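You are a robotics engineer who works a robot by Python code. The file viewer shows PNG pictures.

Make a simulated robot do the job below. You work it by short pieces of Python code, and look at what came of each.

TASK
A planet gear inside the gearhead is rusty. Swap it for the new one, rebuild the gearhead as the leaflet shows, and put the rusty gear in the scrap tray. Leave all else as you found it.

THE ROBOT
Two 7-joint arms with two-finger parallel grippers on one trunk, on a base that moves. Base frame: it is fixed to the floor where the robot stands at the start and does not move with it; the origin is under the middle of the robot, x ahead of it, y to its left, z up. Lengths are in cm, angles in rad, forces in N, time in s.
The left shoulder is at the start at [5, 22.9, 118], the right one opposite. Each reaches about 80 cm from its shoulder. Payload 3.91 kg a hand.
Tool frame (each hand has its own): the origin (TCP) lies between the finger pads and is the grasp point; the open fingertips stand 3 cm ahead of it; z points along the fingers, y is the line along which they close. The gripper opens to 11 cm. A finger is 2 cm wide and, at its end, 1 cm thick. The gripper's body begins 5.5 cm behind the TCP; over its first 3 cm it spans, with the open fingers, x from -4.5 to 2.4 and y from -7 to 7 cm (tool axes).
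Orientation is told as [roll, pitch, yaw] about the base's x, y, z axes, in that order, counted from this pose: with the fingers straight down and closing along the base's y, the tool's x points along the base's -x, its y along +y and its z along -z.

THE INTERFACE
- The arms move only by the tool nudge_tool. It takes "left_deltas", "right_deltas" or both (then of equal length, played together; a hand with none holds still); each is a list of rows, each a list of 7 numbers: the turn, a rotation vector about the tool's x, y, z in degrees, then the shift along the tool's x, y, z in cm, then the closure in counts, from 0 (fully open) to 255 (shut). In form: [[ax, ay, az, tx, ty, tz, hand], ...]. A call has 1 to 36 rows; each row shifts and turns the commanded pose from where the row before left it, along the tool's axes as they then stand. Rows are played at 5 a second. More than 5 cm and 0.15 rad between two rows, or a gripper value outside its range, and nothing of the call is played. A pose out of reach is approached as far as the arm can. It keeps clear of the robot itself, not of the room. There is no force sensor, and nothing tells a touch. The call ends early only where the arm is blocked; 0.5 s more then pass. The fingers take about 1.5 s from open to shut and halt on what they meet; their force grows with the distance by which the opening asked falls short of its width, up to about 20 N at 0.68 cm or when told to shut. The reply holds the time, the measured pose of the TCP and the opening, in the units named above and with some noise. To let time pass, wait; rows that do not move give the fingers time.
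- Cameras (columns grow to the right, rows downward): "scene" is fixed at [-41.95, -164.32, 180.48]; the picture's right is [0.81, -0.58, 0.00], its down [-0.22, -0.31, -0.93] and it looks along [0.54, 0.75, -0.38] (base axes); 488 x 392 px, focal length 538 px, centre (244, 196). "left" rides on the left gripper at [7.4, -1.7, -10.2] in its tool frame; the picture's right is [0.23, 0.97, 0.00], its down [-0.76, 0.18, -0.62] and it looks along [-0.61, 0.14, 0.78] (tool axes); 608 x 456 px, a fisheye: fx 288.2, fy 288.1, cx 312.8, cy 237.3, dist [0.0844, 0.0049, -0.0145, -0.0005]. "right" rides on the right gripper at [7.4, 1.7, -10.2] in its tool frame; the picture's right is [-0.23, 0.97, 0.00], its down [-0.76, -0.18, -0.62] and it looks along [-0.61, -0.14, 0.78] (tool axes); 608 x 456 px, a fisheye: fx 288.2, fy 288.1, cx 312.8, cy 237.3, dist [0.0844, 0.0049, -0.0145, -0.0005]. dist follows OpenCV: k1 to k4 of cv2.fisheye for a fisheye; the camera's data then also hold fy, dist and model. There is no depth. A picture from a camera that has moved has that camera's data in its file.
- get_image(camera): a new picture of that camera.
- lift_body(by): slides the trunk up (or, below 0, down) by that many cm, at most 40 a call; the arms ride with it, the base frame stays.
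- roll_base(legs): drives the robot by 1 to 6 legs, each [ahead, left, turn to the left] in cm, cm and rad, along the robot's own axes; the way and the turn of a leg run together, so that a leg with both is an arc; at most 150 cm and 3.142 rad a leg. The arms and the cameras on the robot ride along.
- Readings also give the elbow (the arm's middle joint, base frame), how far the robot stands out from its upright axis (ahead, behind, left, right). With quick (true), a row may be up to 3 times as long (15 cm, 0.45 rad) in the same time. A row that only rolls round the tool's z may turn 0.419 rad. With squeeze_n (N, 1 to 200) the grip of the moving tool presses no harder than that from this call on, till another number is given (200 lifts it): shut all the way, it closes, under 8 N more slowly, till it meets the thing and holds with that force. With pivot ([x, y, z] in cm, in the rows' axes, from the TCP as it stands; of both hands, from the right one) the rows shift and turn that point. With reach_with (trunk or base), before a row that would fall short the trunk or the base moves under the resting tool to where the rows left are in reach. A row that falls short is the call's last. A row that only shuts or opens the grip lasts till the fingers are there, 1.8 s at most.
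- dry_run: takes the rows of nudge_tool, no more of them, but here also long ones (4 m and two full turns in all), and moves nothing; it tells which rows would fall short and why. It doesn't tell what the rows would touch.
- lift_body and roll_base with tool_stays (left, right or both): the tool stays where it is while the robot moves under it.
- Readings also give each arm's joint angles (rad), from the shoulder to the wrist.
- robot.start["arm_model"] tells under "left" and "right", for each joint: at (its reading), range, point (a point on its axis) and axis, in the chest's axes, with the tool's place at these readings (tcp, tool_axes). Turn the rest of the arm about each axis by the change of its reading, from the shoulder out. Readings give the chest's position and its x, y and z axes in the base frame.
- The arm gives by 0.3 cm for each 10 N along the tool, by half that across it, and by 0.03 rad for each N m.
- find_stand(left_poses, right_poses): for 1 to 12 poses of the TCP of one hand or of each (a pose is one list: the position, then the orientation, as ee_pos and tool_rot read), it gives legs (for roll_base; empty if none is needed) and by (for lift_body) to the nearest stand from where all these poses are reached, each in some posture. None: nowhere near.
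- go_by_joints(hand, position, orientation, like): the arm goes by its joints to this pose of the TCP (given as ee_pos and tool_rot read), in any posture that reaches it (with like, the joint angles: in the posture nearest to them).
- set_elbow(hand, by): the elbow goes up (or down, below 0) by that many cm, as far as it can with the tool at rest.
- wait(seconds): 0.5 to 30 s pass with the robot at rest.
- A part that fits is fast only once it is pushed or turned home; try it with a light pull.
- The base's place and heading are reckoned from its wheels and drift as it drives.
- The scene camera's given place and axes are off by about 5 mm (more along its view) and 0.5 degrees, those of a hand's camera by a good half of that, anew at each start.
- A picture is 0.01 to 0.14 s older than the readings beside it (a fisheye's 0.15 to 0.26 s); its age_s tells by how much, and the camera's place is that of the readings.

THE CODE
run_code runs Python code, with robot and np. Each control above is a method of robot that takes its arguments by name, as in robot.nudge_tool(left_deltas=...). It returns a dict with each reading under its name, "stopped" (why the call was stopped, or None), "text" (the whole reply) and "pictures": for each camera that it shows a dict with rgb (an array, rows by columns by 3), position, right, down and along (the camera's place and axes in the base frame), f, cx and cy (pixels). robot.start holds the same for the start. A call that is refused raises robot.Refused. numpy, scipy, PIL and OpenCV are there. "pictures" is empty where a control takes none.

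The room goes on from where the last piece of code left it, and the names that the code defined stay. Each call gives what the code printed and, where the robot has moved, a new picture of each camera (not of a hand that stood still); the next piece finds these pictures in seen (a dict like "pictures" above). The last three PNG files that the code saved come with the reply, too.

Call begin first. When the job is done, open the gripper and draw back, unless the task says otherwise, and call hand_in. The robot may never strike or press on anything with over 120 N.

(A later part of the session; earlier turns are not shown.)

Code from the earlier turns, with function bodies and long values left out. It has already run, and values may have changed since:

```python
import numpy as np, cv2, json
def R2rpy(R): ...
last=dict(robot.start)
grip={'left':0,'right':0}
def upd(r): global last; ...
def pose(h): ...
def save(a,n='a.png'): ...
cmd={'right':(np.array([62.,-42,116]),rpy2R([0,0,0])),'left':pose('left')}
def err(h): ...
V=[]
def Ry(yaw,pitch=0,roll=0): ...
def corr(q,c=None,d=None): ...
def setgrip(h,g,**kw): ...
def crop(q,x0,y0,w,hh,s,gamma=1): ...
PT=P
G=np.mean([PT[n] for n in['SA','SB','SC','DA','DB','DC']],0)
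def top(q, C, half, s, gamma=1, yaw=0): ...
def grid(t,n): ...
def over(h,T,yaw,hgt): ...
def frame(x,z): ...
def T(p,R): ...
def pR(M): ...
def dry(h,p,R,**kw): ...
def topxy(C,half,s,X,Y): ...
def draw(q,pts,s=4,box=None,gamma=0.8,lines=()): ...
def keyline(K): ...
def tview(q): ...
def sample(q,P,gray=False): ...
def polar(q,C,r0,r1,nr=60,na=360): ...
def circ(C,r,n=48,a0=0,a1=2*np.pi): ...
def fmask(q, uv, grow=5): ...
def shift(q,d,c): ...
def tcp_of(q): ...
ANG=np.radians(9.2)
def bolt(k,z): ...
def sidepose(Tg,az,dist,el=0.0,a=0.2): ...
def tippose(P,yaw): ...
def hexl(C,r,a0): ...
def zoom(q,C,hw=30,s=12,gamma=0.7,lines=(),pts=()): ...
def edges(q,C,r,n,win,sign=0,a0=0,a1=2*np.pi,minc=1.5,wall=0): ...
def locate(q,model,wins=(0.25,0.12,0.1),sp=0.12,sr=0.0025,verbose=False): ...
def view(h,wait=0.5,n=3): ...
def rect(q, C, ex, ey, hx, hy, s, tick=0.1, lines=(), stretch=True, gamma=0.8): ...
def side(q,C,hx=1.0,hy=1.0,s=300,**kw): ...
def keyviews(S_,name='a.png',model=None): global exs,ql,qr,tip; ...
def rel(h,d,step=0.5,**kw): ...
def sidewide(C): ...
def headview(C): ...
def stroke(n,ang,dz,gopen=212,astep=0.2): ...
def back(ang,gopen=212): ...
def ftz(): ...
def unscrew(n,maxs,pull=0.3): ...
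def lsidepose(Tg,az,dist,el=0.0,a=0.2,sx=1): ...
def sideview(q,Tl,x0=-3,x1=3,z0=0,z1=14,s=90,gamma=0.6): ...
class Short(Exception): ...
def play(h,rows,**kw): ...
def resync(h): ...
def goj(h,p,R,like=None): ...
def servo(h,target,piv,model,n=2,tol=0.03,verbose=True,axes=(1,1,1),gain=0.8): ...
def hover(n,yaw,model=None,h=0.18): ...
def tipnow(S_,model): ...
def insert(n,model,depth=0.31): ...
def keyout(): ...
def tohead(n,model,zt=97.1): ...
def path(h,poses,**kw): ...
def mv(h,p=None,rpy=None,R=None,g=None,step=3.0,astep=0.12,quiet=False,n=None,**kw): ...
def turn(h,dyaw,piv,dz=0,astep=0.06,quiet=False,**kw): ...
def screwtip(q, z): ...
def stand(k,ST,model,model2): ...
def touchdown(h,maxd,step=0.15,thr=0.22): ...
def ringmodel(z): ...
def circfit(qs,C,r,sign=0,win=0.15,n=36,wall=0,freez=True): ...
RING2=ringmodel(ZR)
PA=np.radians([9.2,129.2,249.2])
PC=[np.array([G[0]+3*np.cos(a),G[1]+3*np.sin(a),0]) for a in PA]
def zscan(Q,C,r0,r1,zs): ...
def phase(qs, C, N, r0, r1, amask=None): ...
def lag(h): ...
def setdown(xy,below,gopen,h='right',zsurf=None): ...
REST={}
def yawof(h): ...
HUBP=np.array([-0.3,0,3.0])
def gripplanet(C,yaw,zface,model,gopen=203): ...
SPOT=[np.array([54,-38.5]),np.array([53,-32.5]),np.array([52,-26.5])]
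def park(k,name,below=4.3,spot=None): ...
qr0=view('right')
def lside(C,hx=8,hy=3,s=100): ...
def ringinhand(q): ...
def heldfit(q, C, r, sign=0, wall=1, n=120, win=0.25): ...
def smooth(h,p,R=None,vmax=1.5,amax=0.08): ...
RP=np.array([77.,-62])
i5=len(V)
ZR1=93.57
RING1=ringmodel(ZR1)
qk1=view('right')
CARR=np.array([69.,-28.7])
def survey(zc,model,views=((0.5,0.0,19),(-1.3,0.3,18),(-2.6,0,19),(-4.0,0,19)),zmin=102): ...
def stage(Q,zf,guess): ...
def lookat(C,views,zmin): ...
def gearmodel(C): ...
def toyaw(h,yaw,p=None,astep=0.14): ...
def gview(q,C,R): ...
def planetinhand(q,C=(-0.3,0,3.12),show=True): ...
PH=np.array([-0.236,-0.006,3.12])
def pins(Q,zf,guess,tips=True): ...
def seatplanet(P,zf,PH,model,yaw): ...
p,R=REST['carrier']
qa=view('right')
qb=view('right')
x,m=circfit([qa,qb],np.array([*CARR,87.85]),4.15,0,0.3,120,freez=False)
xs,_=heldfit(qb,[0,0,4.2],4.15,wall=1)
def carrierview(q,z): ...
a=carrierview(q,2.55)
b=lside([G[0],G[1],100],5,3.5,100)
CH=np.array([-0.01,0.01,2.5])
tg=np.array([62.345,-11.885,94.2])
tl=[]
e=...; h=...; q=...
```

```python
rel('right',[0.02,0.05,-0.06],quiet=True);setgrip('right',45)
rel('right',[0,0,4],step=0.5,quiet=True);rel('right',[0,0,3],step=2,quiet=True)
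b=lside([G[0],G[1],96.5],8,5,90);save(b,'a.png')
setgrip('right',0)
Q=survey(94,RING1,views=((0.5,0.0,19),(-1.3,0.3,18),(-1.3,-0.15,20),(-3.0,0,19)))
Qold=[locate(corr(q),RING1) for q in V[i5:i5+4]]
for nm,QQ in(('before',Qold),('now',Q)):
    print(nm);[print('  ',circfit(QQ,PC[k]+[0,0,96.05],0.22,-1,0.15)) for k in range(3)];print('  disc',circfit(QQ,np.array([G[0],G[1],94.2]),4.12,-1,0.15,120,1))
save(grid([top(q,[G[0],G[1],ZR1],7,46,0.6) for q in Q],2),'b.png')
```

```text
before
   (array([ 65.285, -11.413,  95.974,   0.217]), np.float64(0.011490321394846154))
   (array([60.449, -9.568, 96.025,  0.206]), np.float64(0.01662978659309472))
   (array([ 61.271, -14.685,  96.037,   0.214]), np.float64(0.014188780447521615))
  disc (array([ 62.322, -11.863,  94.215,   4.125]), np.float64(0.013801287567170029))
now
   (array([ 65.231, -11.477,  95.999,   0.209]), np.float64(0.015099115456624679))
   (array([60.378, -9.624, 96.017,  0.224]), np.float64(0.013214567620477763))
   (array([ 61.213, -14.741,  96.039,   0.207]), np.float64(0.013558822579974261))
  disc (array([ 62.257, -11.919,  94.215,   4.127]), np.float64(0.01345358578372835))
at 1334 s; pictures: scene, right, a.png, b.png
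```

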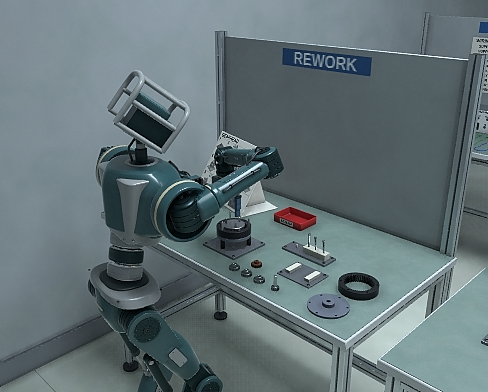

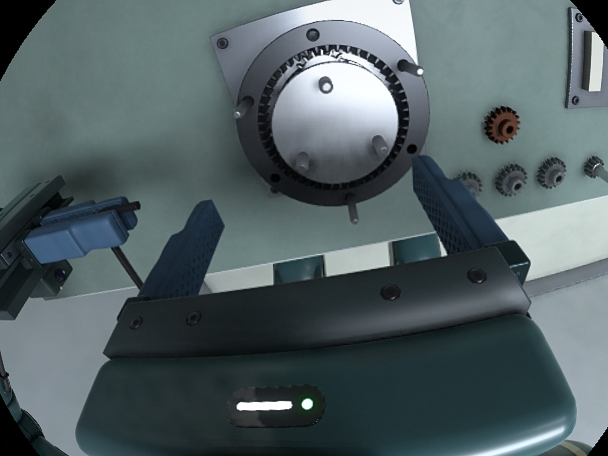

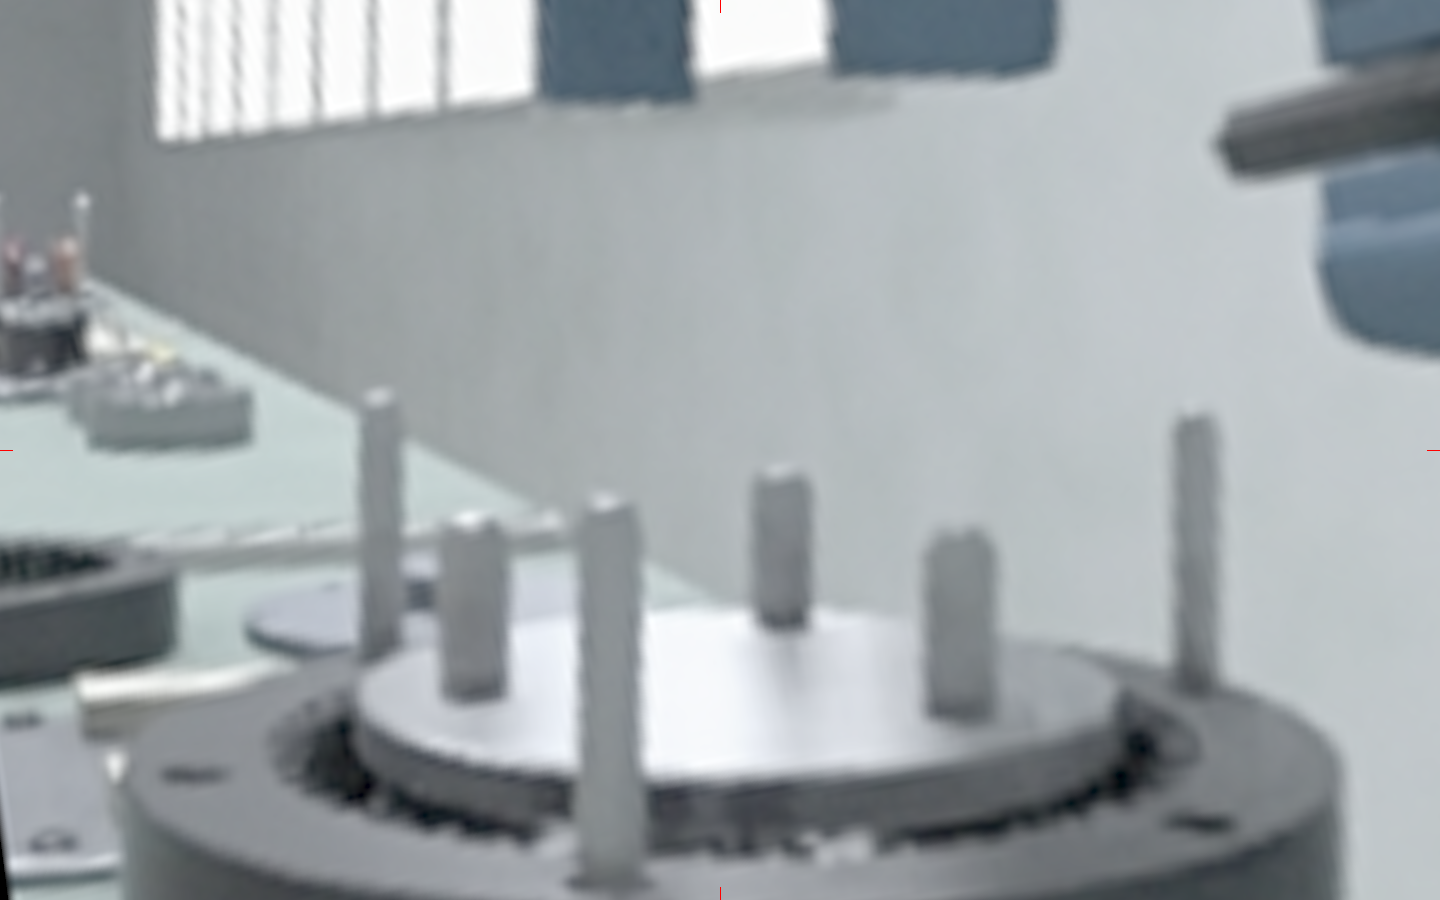

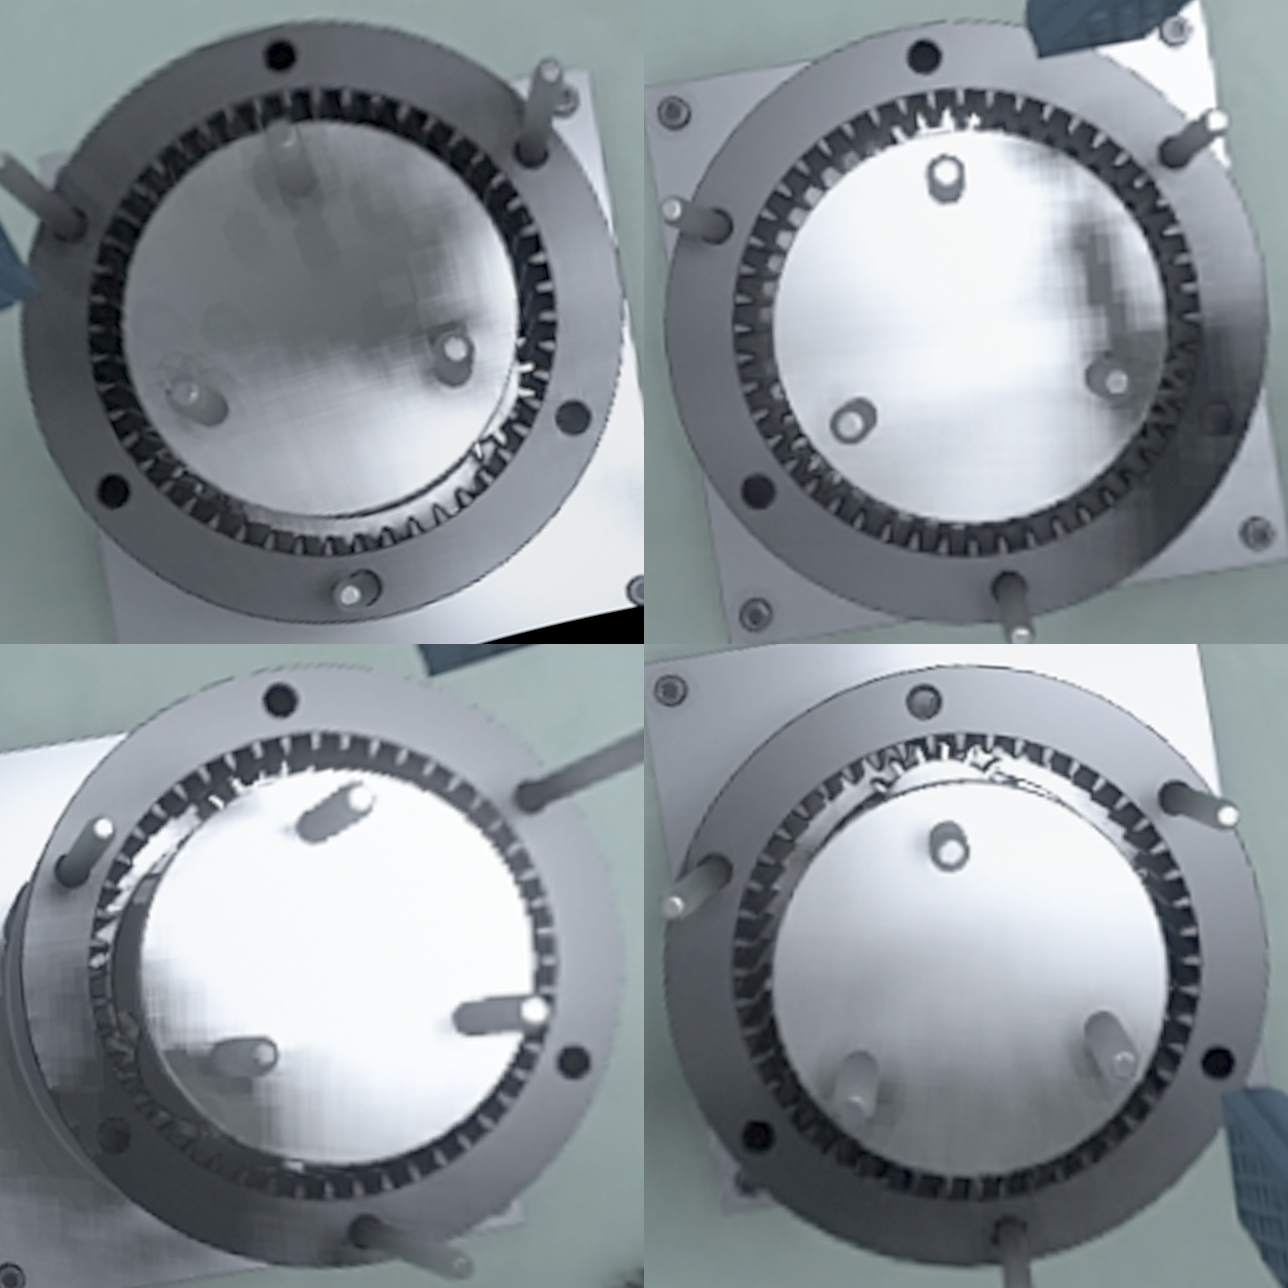

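```python
QQ=Q+Qold
PL=[]
for n in('P1','P2','P3','P4'):
    x,m=circfit(QQ,PT[n],0.5,1,0.2,freez=False);print(n,x,m);PL.append((x[:3],x[3],24,1,0.03,0))
DISC=[(np.array([62.257,-11.919,94.215]),4.127,90,-1,0.03,1)]
setgrip('right',112)
mv('right',[66,-30,106],R=Ry(-1.9),quiet=True)
p,R=REST['ring'];mv('right',[*p[:2],102],R=R,quiet=True)
mv('right',p+[0,0,3.3],step=2,quiet=True)
def ringinhand2(q,z):
    C,n=heldfit(q,[0,0,z],6.57);tq=ringinhand(q);A=[]
    for a in np.radians([-60,0,60]):
        x,m=circfit([tq],C+5.86*np.array([np.cos(a),np.sin(a),0]),0.37,1,0.2,24,freez=False);A.append(np.degrees(np.arctan2(x[1]-C[1],x[0]-C[0])-a))
    return C,np.array(A)
print('as taken off',ringinhand2(qr0,1.13))
q=view('right');C,A=ringinhand2(q,4.3);print(C,A)
rel('right',cmd['right'][1]@[C[0],C[1],C[2]-1.6],step=0.5,quiet=True)
q=view('right');C,A=ringinhand2(q,1.6);print(C,A)
rel('right',cmd['right'][1]@[C[0],C[1],C[2]-1.12],step=0.2,quiet=True)
print(setgrip('right',95),setgrip('right',0))
q=view('right');print(ringinhand2(q,1.12))
smooth('right',cmd['right'][0]+[0,0,1.5],vmax=0.15);upd(robot.wait(seconds=3))
q=view('right');print(ringinhand2(q,1.12),err('right'))
```

```text
P1 [ 56.111 -20.472  86.145   0.522] 0.010758857068156047
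P2 [53.697 -5.667 86.035  0.511] 0.025517084319716332
P3 [68.519 -3.234 86.039  0.517] 0.01573069875264166
P4 [ 70.95  -18.054  86.151   0.532] 0.011002429071504838
as taken off (array([0.013, 0.005, 1.129]), array([-0.116, -0.076,  0.27 ]))
[0.08  0.048 4.614] [-0.223 -0.035  0.245]
[-0.045  0.049  1.382] [-0.192  0.002  0.142]
6.85 7.12
(array([-0.058, -0.004,  1.145]), array([-0.096, -0.044,  0.186]))
(array([-0.042, -0.001,  1.163]), array([-0.364, -0.102,  0.368])) (array([ 0.188,  0.023, -0.453]), array([-0.001, -0.002, -0.003]))
at 1364 s; pictures: scene, right
```

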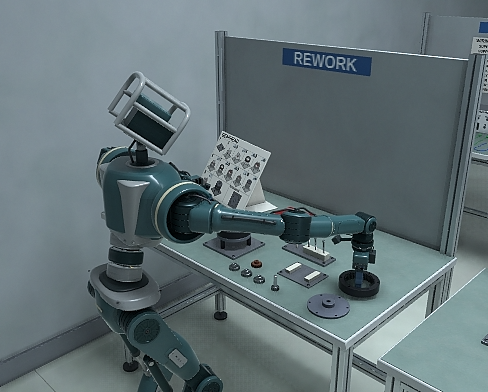

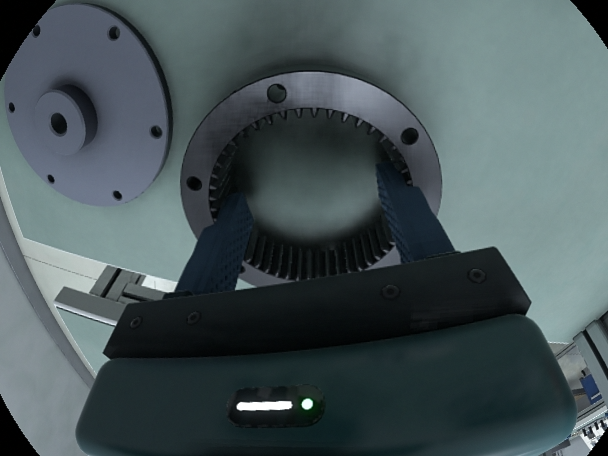

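```python
smooth('right',[*RP,100.5],vmax=1.0);smooth('right',[68,-40,103.5],Ry(-0.4),vmax=1.6);smooth('right',[*G[:2],103.5],Ry(ANG),vmax=1.6)
RM=DISC+PL[:2]
q=view('right');RH,A=ringinhand2(q,1.16);print(RH,A)
RH=np.array([-0.045,0,1.16])
# dowel places, from the views of the bare dowels
DW=[circfit(Q[:4]+Qold,bolt(k,96.9),0.17,-1,0.1)[0] for k in(1,3,5)];print(DW,np.mean(DW,0))
tg=np.array([*np.mean(DW,0)[:2],96.3])
rel('right',[0,0,-1.6],step=0.4,quiet=True)
q,e=servo('right',tg+[0,0,3.75],RH,RM,n=3,tol=0.04);print('yaw seen %.2f'%np.degrees(R2rpy(tcp_of(q)[1])[2]))
b=lside([G[0],G[1],97],8,3.5,110);save(b,'a.png')
save(draw(q,[DW[1][:3]],4,(170,0,280,260),0.6,lines=[circ(DISC[0][0],4.127),circ(PL[0][0],0.52),circ(PL[1][0],0.52)]),'b.png')
```

```text
[-0.043 -0.007  1.174] [-0.335 -0.03   0.379]
[array([64.412, -6.45 , 96.883,  0.156]), array([ 56.599, -12.833,  96.858,   0.145]), array([ 66.032, -16.427,  96.844,   0.153])] [ 62.348 -11.903  96.862   0.151]
servo err [0.107 0.12  0.279]
servo err [ 0.052 -0.039  0.143]
servo err [0.022 0.028 0.016]
yaw seen 9.31
at 1395 s; pictures: scene, right, a.png, b.png
```

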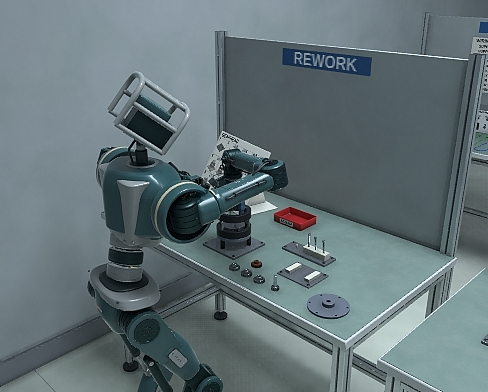

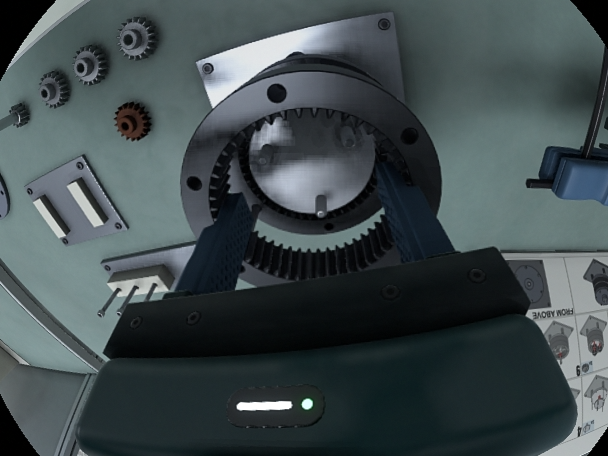

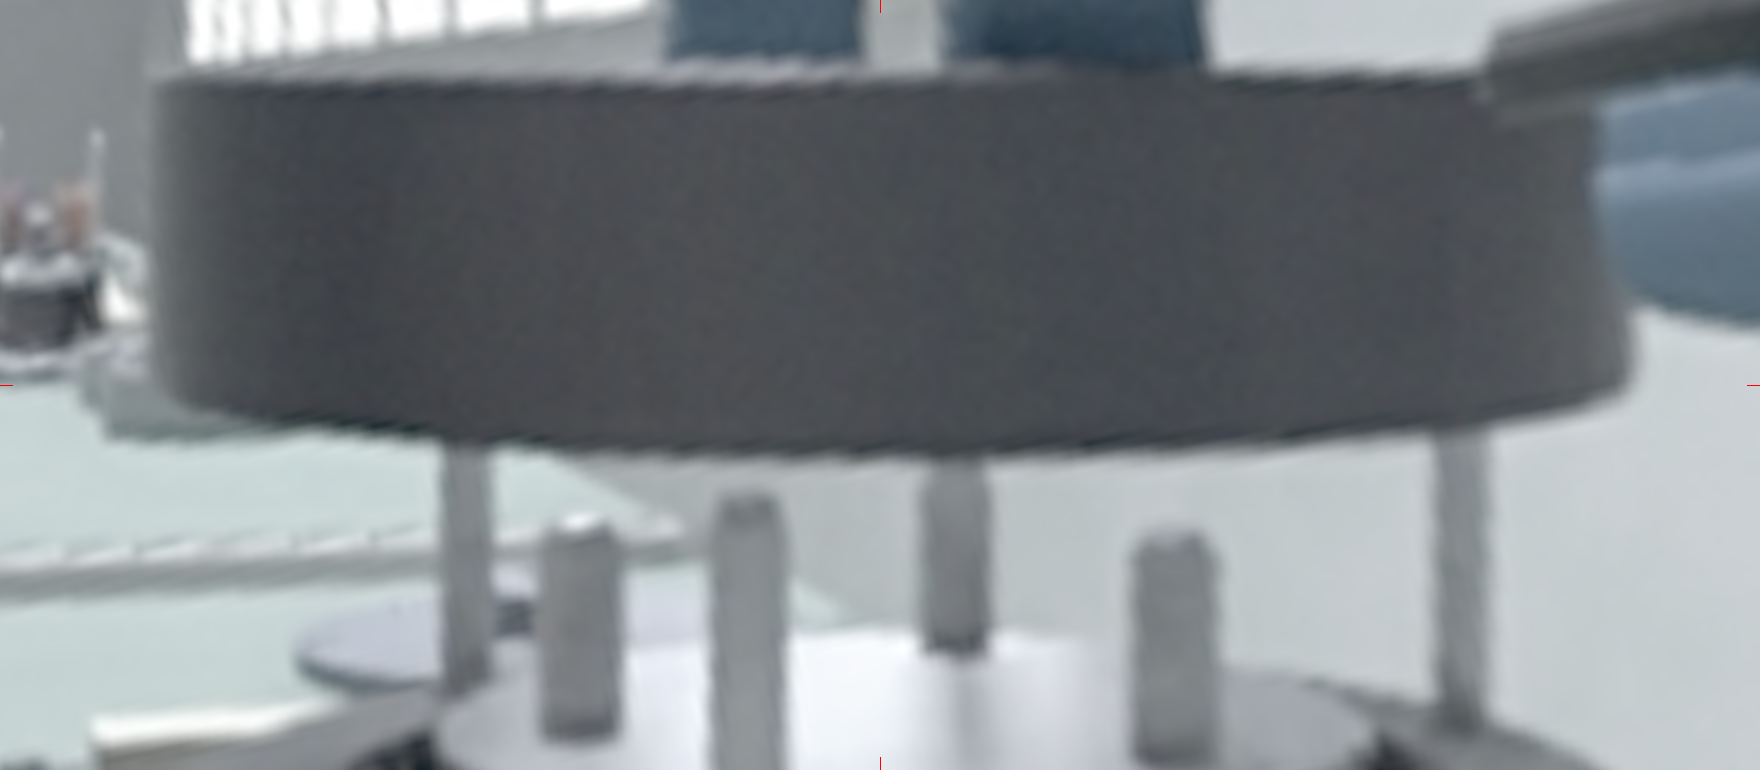

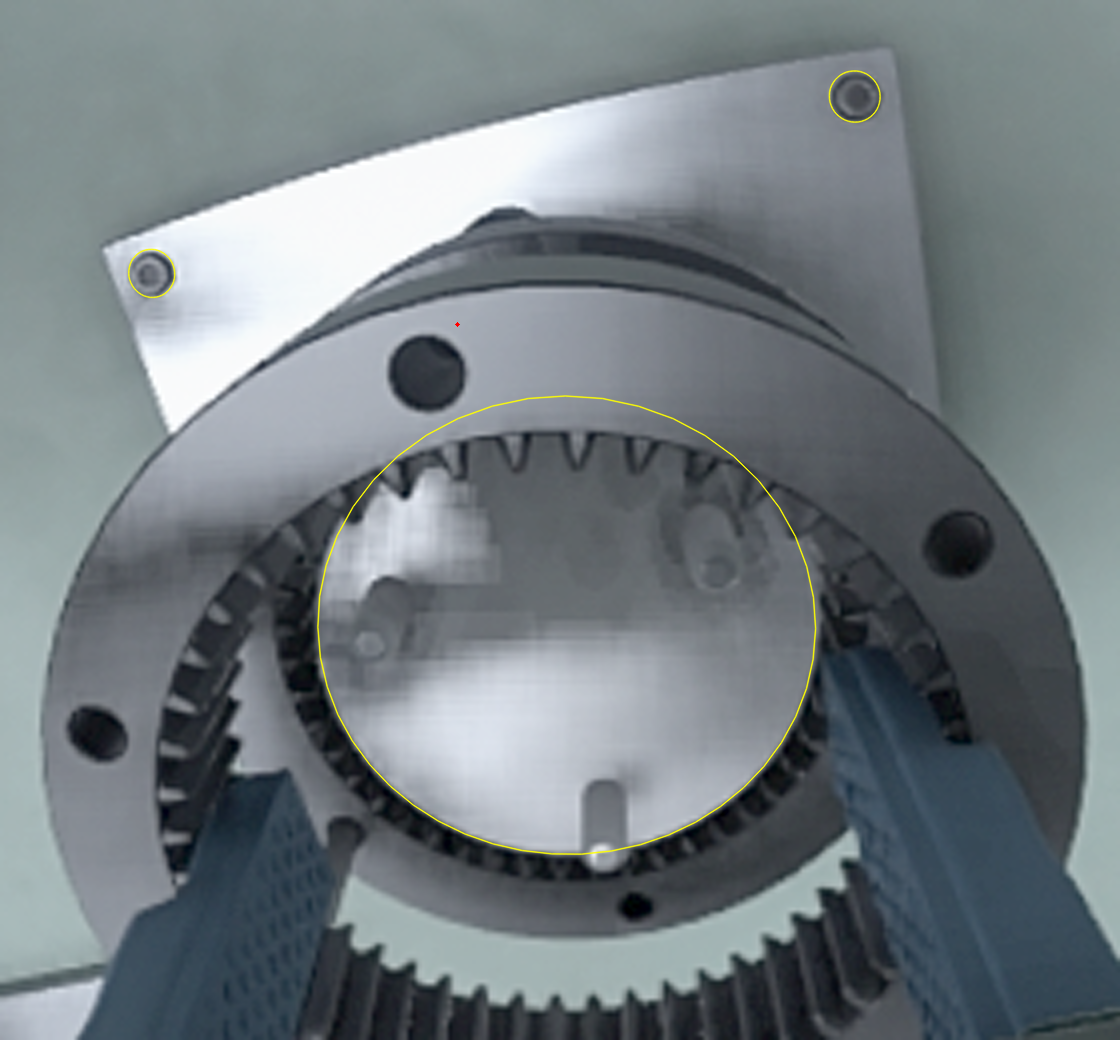

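```python
h=3.75+e[2];tl=[]
for nxt in(3.4,3.05,2.6,2.0,1.2,0.5):
    rel('right',[-0.5*e[0],-0.5*e[1],nxt-h],step=0.08,quiet=True)
    q,e=servo('right',tg+[0,0,nxt],RH,RM,n=0,verbose=False);h=nxt+e[2];print('aim',nxt,'off',e,'lag %.2f'%lag('right'),heldfit(q,[0,0,1.16],6.57)[0])
    tl.append(lside([G[0],G[1],95.5],7.5,3.5,42))
    if e[2]>0.2: print('held up');break
save(grid(tl,3))
```

```text
aim 3.4 off [ 0.062  0.03  -0.021] lag -0.45 [-0.041 -0.007  1.193]
aim 3.05 off [-0.031  0.013 -0.082] lag -0.40 [-0.042 -0.007  1.195]
aim 2.6 off [-0.03  -0.006  0.078] lag -0.37 [-0.04  -0.006  1.196]
aim 2.0 off [ 0.05   0.047 -0.022] lag -0.47 [-0.041 -0.007  1.198]
aim 1.2 off [ 0.002  0.016 -0.053] lag -0.51 [-0.041 -0.008  1.2  ]
aim 0.5 off [ 0.008 -0.012  0.068] lag -0.42 [-0.041 -0.007  1.206]
at 1426 s; pictures: scene, right, a.png
```

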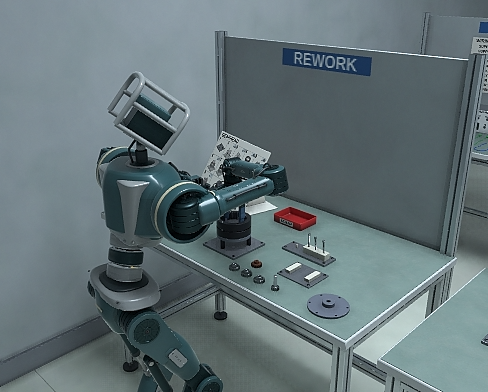

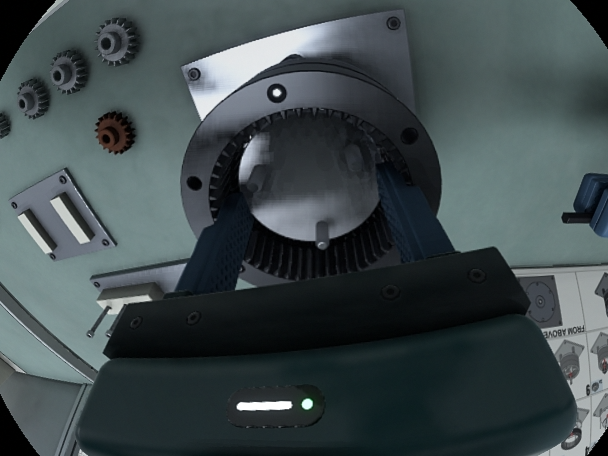

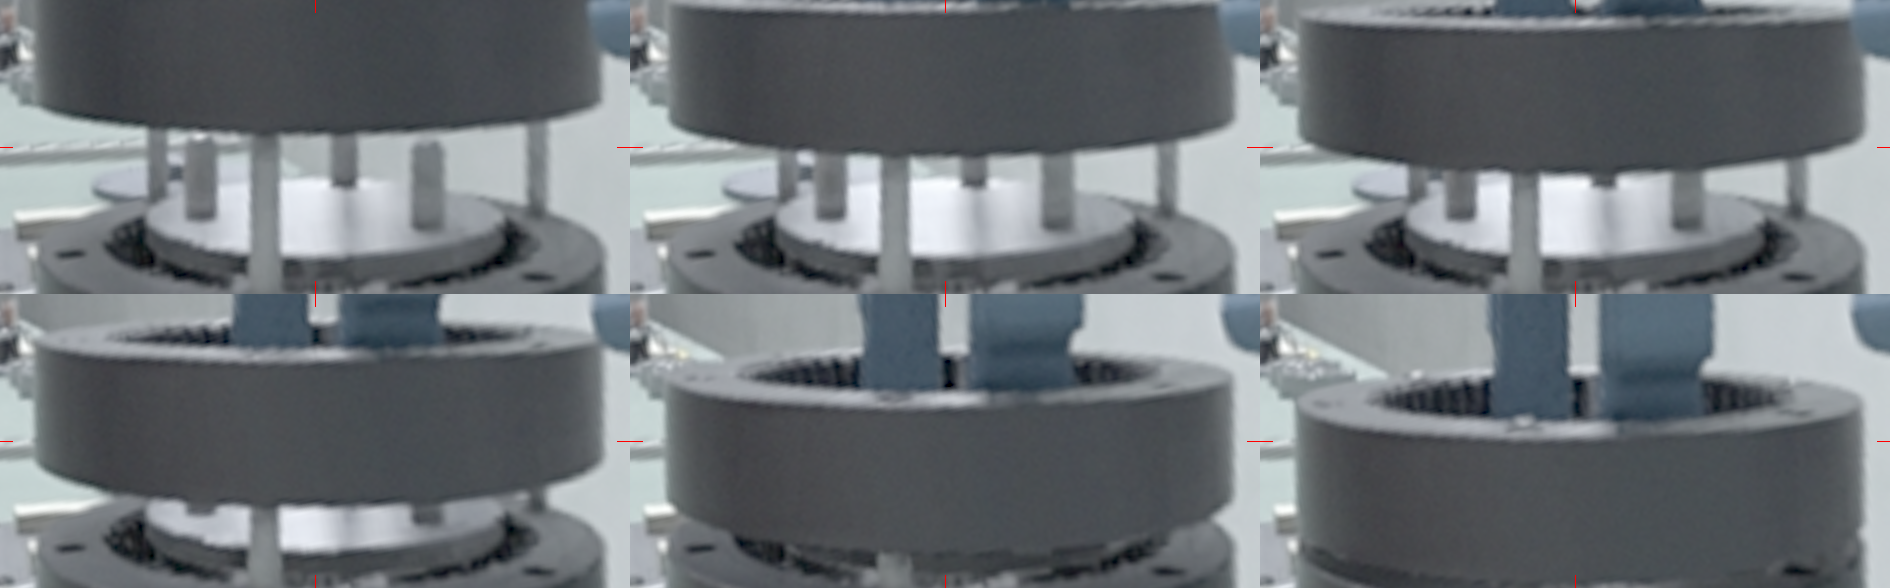

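```python
import inspect
print(pose('right') if 'pose' in globals() else None)
print(lag('right'), grip)
```

```text
(array([ 62.36, -12.03,  97.93]), array([[-0.987, -0.162, -0.002],
       [-0.162,  0.987, -0.003],
       [ 0.003, -0.003, -1.   ]]))
-0.417750792214747 {'left': 255, 'right': 0}
at 1428 s; pictures: none, as the robot has not moved
```

```python
L=[]
for i in range(12):
    rel('right',[0,0,-0.12],step=0.06,quiet=True);upd(robot.wait(seconds=0.5));l=lag('right');L.append((round(cmd['right'][0][2],2),round(l,2),round(cmd['right'][0][2]+l,2)))
    if l>0.02: break
print(L,last['right_gripper_width'])
q=view('right');ql=view('left')
save(np.hstack([crop(ql,200,130,220,180,3,0.8)]))
```

```text
[(np.float64(98.27), np.float64(-0.39), np.float64(97.88)), (np.float64(98.15), np.float64(-0.38), np.float64(97.77)), (np.float64(98.03), np.float64(-0.43), np.float64(97.6)), (np.float64(97.91), np.float64(-0.39), np.float64(97.52)), (np.float64(97.79), np.float64(-0.3), np.float64(97.49)), (np.float64(97.67), np.float64(-0.18), np.float64(97.49)), (np.float64(97.55), np.float64(-0.05), np.float64(97.5)), (np.float64(97.43), np.float64(0.07), np.float64(97.5))] 7.12
at 1449 s; pictures: scene, right, a.png
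```

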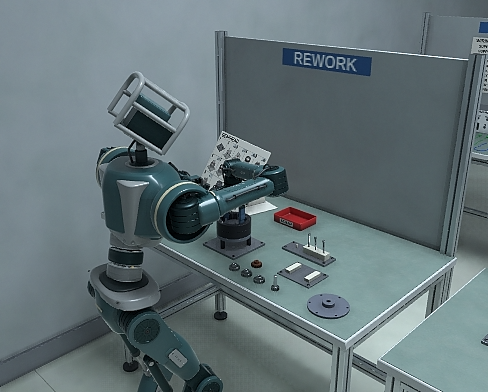

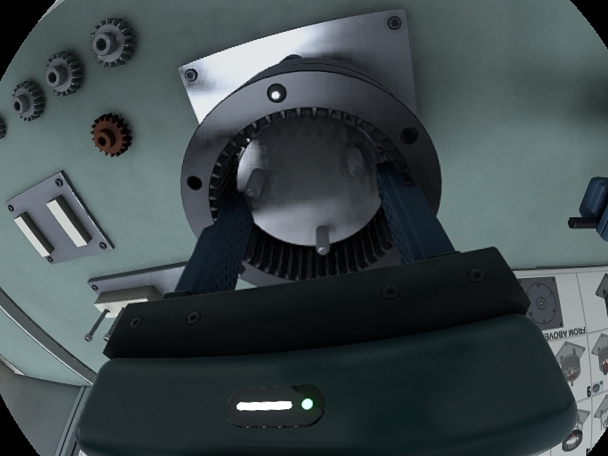

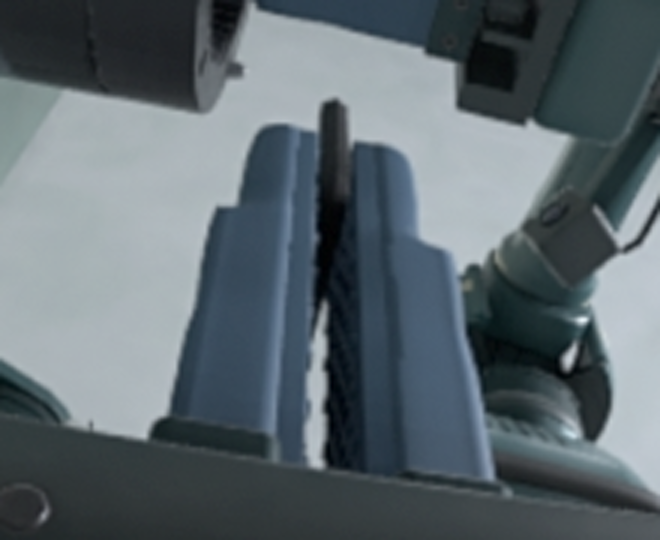

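```python
rel('right',[0,0,0.07],quiet=True)
print(setgrip('right',112))
rel('right',[0,0,1.0],step=0.15,quiet=True);print(lag('right'))
rel('right',[0,0,3.5],step=0.4,quiet=True);print(lag('right'))
ql=view('left')
save(crop(ql,130,60,240,180,4,0.6))
```

```text
6.12
0.07724920785354072
-0.017750789974577685
at 1457 s; pictures: scene, right, a.png
```

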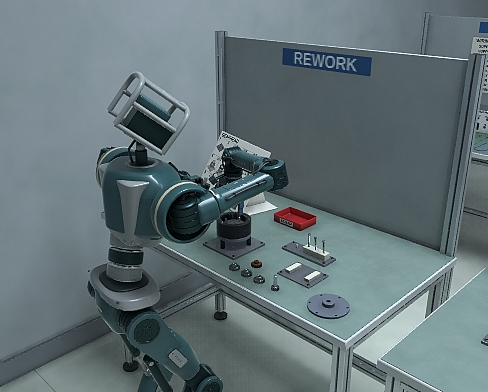

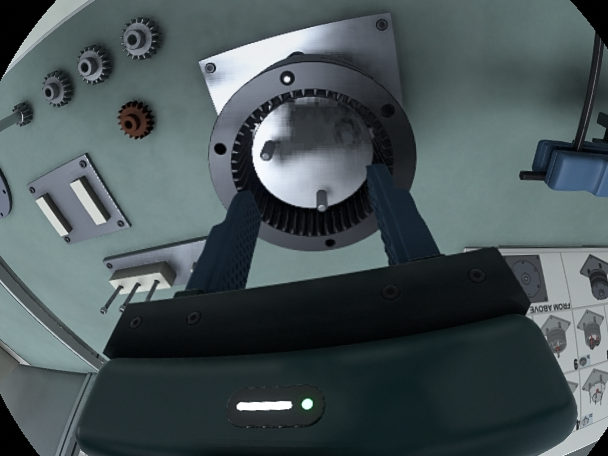

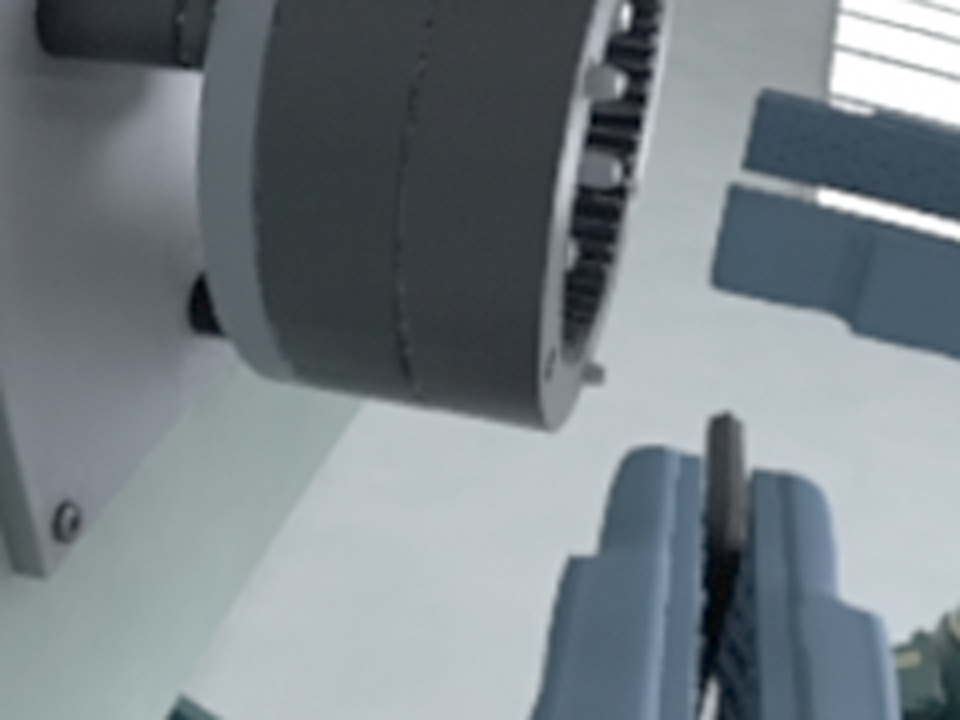

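```python
setgrip('right',203)
Q=survey(95.4,RING2)
print(PC,PA,np.degrees(PA))
P2=pins(Q,95.4,PC)
print(phase(Q,[G[0],G[1],96.3],48,4.3,4.65))
print(RING2)
save(grid([top(q,[G[0],G[1],96.3],7,7,35) if False else rect(q,np.array([G[0],G[1],96.03]),np.array([0,-1.,0]),np.array([-1.,0,0]),7,7,35,lines=[circ(p,0.22) for p in P2]) for q in Q],2))
```

```text
[array([ 65.31 , -11.387,   0.   ]), array([60.452, -9.542,  0.   ]), array([ 61.283, -14.672,   0.   ])] [0.161 2.255 4.349] [  9.2 129.2 249.2]
pin [ 65.22  -11.412  96.1     0.217] angle 9.00 r 2.907 0.008
pin [60.363 -9.556 96.1    0.248] angle 130.67 r 3.047 0.014
pin [ 61.196 -14.689  96.1     0.212] angle -112.21 r 3.048 0.017
(2.44, array([3.2, 1.7, 3.9, 3.1]), array([0.011, 0.047, 0.012, 0.019]))
[(array([ 62.348, -11.867,  96.3  ]), 6.57, 120, 0, 0.03, 1), (array([ 68.133, -10.93 ,  96.3  ]), 0.36, 20, 1, 0.03, 0), (array([58.645, -7.326, 96.3  ]), 0.36, 20, 1, 0.03, 0), (array([ 60.267, -17.345,  96.3  ]), 0.36, 20, 1, 0.03, 0)]
at 1470 s; pictures: scene, right, a.png
```

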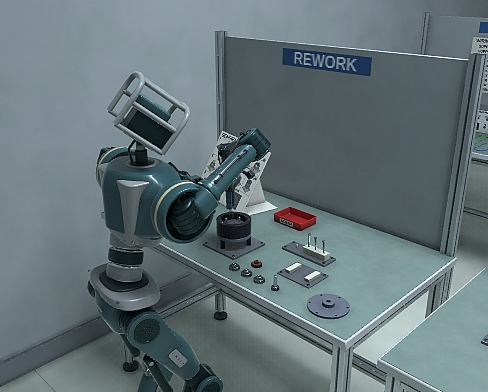

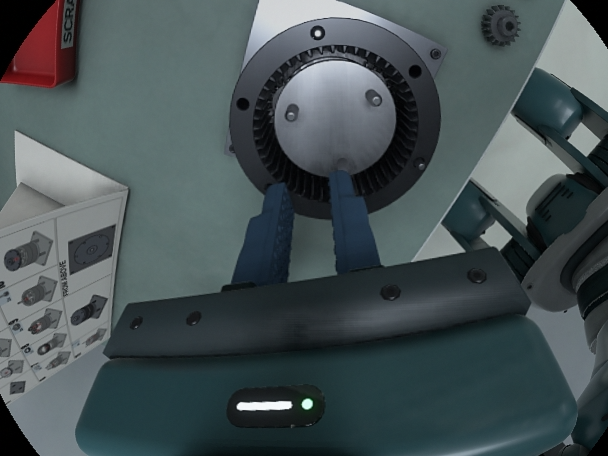

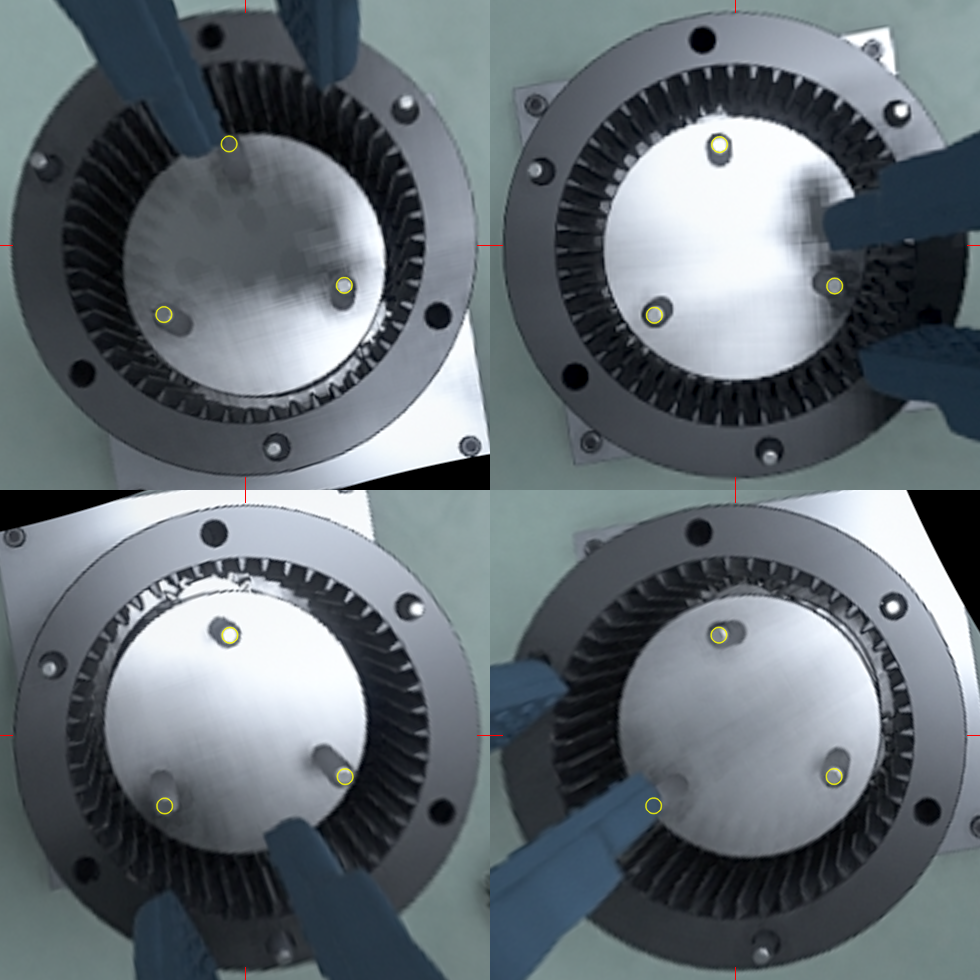

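```python
for k in REST: print(k,REST[k][0],R2rpy(REST[k][1]))
print(SPOT)
```

```text
sun [ 55.002 -46.002  90.934] [0.   0.   0.16]
p0 [ 53.999 -38.501  89.244] [-0.    0.   -1.41]
p1 [ 53.003 -32.501  89.304] [-0.    0.   -1.41]
p2 [ 52.    -26.498  89.254] [-0.    0.   -1.41]
ring [ 76.995 -61.998  88.873] [-0.    -0.    -0.887]
carrier [ 68.998 -28.704  90.086] [-0.     0.     0.161]
rusty [ 59.495 -29.497  89.448] [-0.    0.   -1.41]
[array([ 54. , -38.5]), array([ 53. , -32.5]), array([ 52. , -26.5])]
at 1470 s; pictures: none, as the robot has not moved
```

```python
def lookplanet(k):
    p,R=REST['p%d'%k];C=p+R@HUBP;C[2]=86.32
    mv('right',[*cmd['right'][0][:2],max(cmd['right'][0][2],104)],quiet=True)
    toyaw('right',-1.41,[C[0],C[1],104])
    out=[]
    for d in ([0,-5.5,6.5],[0,-2.5,5.5]):
        mv('right',C+d,step=2,quiet=True);out.append(view('right'))
    x,m=circfit(out,C,1.475,-1,0.25,72,freez=False);b,m2=circfit(out,C+[0,0,.88],0.475,1,0.2,36,freez=False)
    ph=phase(out,x[:3],18,1.6,1.85)
    print('expected',C,'face',x,m,'bore',b,m2,'phase',ph,'gap dir',(ph[0]+10)%20,'tool x dir',(np.degrees(-1.41)+180)%20)
    save(np.hstack([rect(q,x[:3],np.array([0,-1.,0]),np.array([-1.,0,0]),3,3,70,lines=[circ(x[:3],1.475),circ(b[:3],0.475)]) for q in out]))
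    return x[:3],ph[0]
C2,ph2=lookplanet(2)
```

```text
expected [ 52.048 -26.794  86.32 ] face [ 52.125 -26.798  86.32    1.49 ] 0.02414066031940454 bore [ 52.122 -26.805  87.2     0.483] 0.007364896351695016 phase (8.86, array([ 9. , 19.4]), array([0.197, 0.037])) gap dir 18.86 tool x dir 19.212950886553926
at 1478 s; pictures: scene, right, a.png
```

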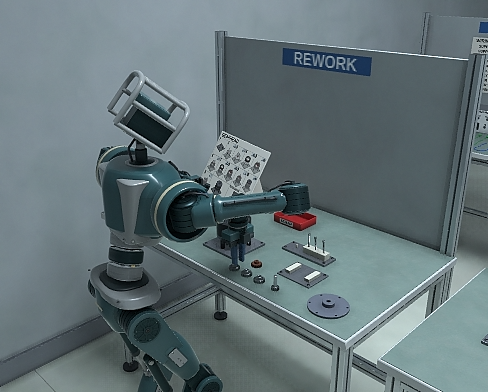

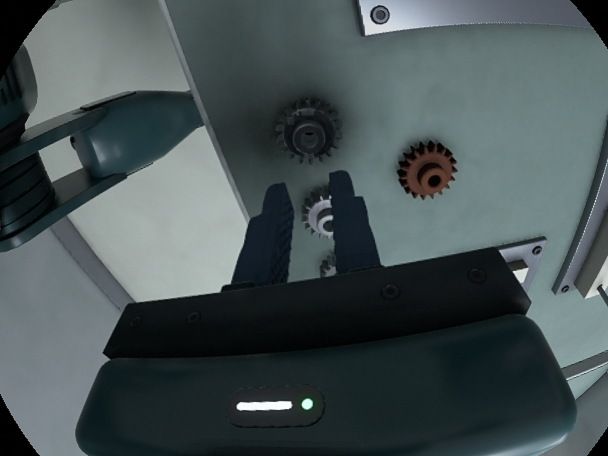

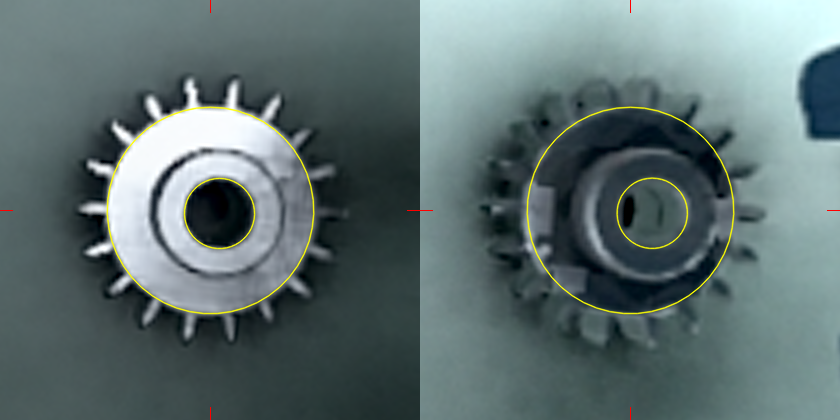

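```python
gripplanet(C2,-1.41,86.32,gearmodel(C2))
```

```text
servo err [ 0.076 -0.072  0.003]
servo err [ 0.003 -0.014 -0.052]
servo err [0.058 0.033 0.013]
servo err [0.03  0.034 0.011]
w 1.72
(array([ 0.118, -0.069,  0.074]), array([ 0.001, -0.002,  0.   ]))
at 1494 s; pictures: scene, right, a.png
```

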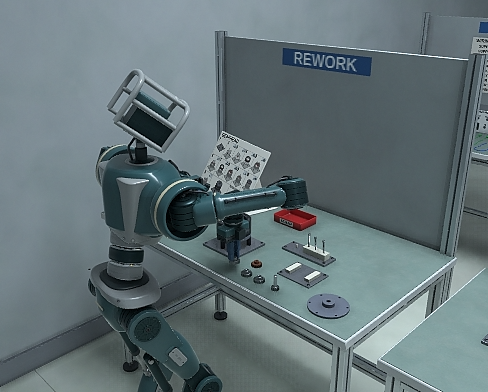

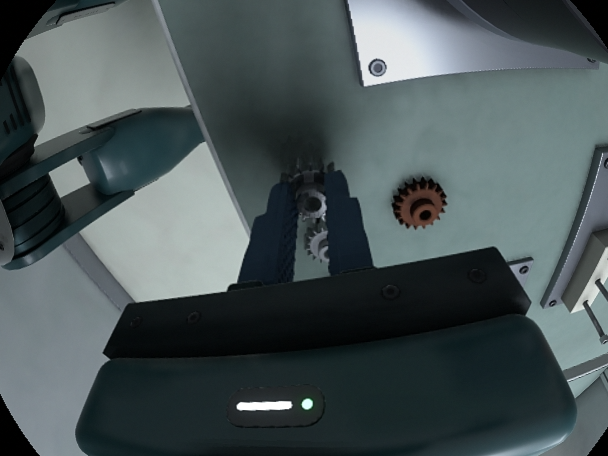

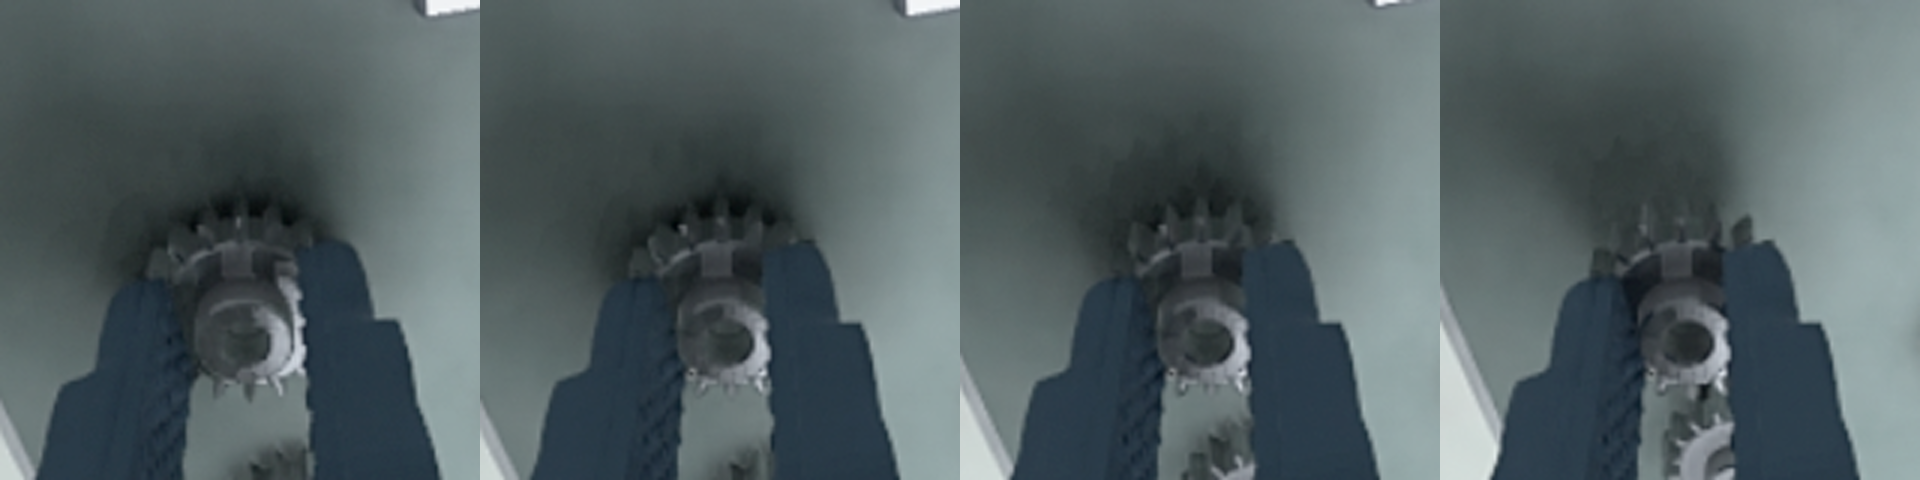

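```python
print(PH)
mv('right',[*cmd['right'][0][:2],103],step=2,quiet=True)
mv('right',[66,-29,103],step=2,quiet=True)
q=view('right')
PHn,im=planetinhand(q);save(np.hstack([im,planetinhand(q,PHn,False)[1]]))
```

```text
[-0.236 -0.006  3.12 ]
bore [-0.302  0.006  3.12 ] 19 phase (1.27, array([1.3]), array([0.002]))
bore [-0.299  0.006  3.12 ] 19 phase (0.31, array([0.3]), array([0.003]))
at 1498 s; pictures: scene, right, a.png
```

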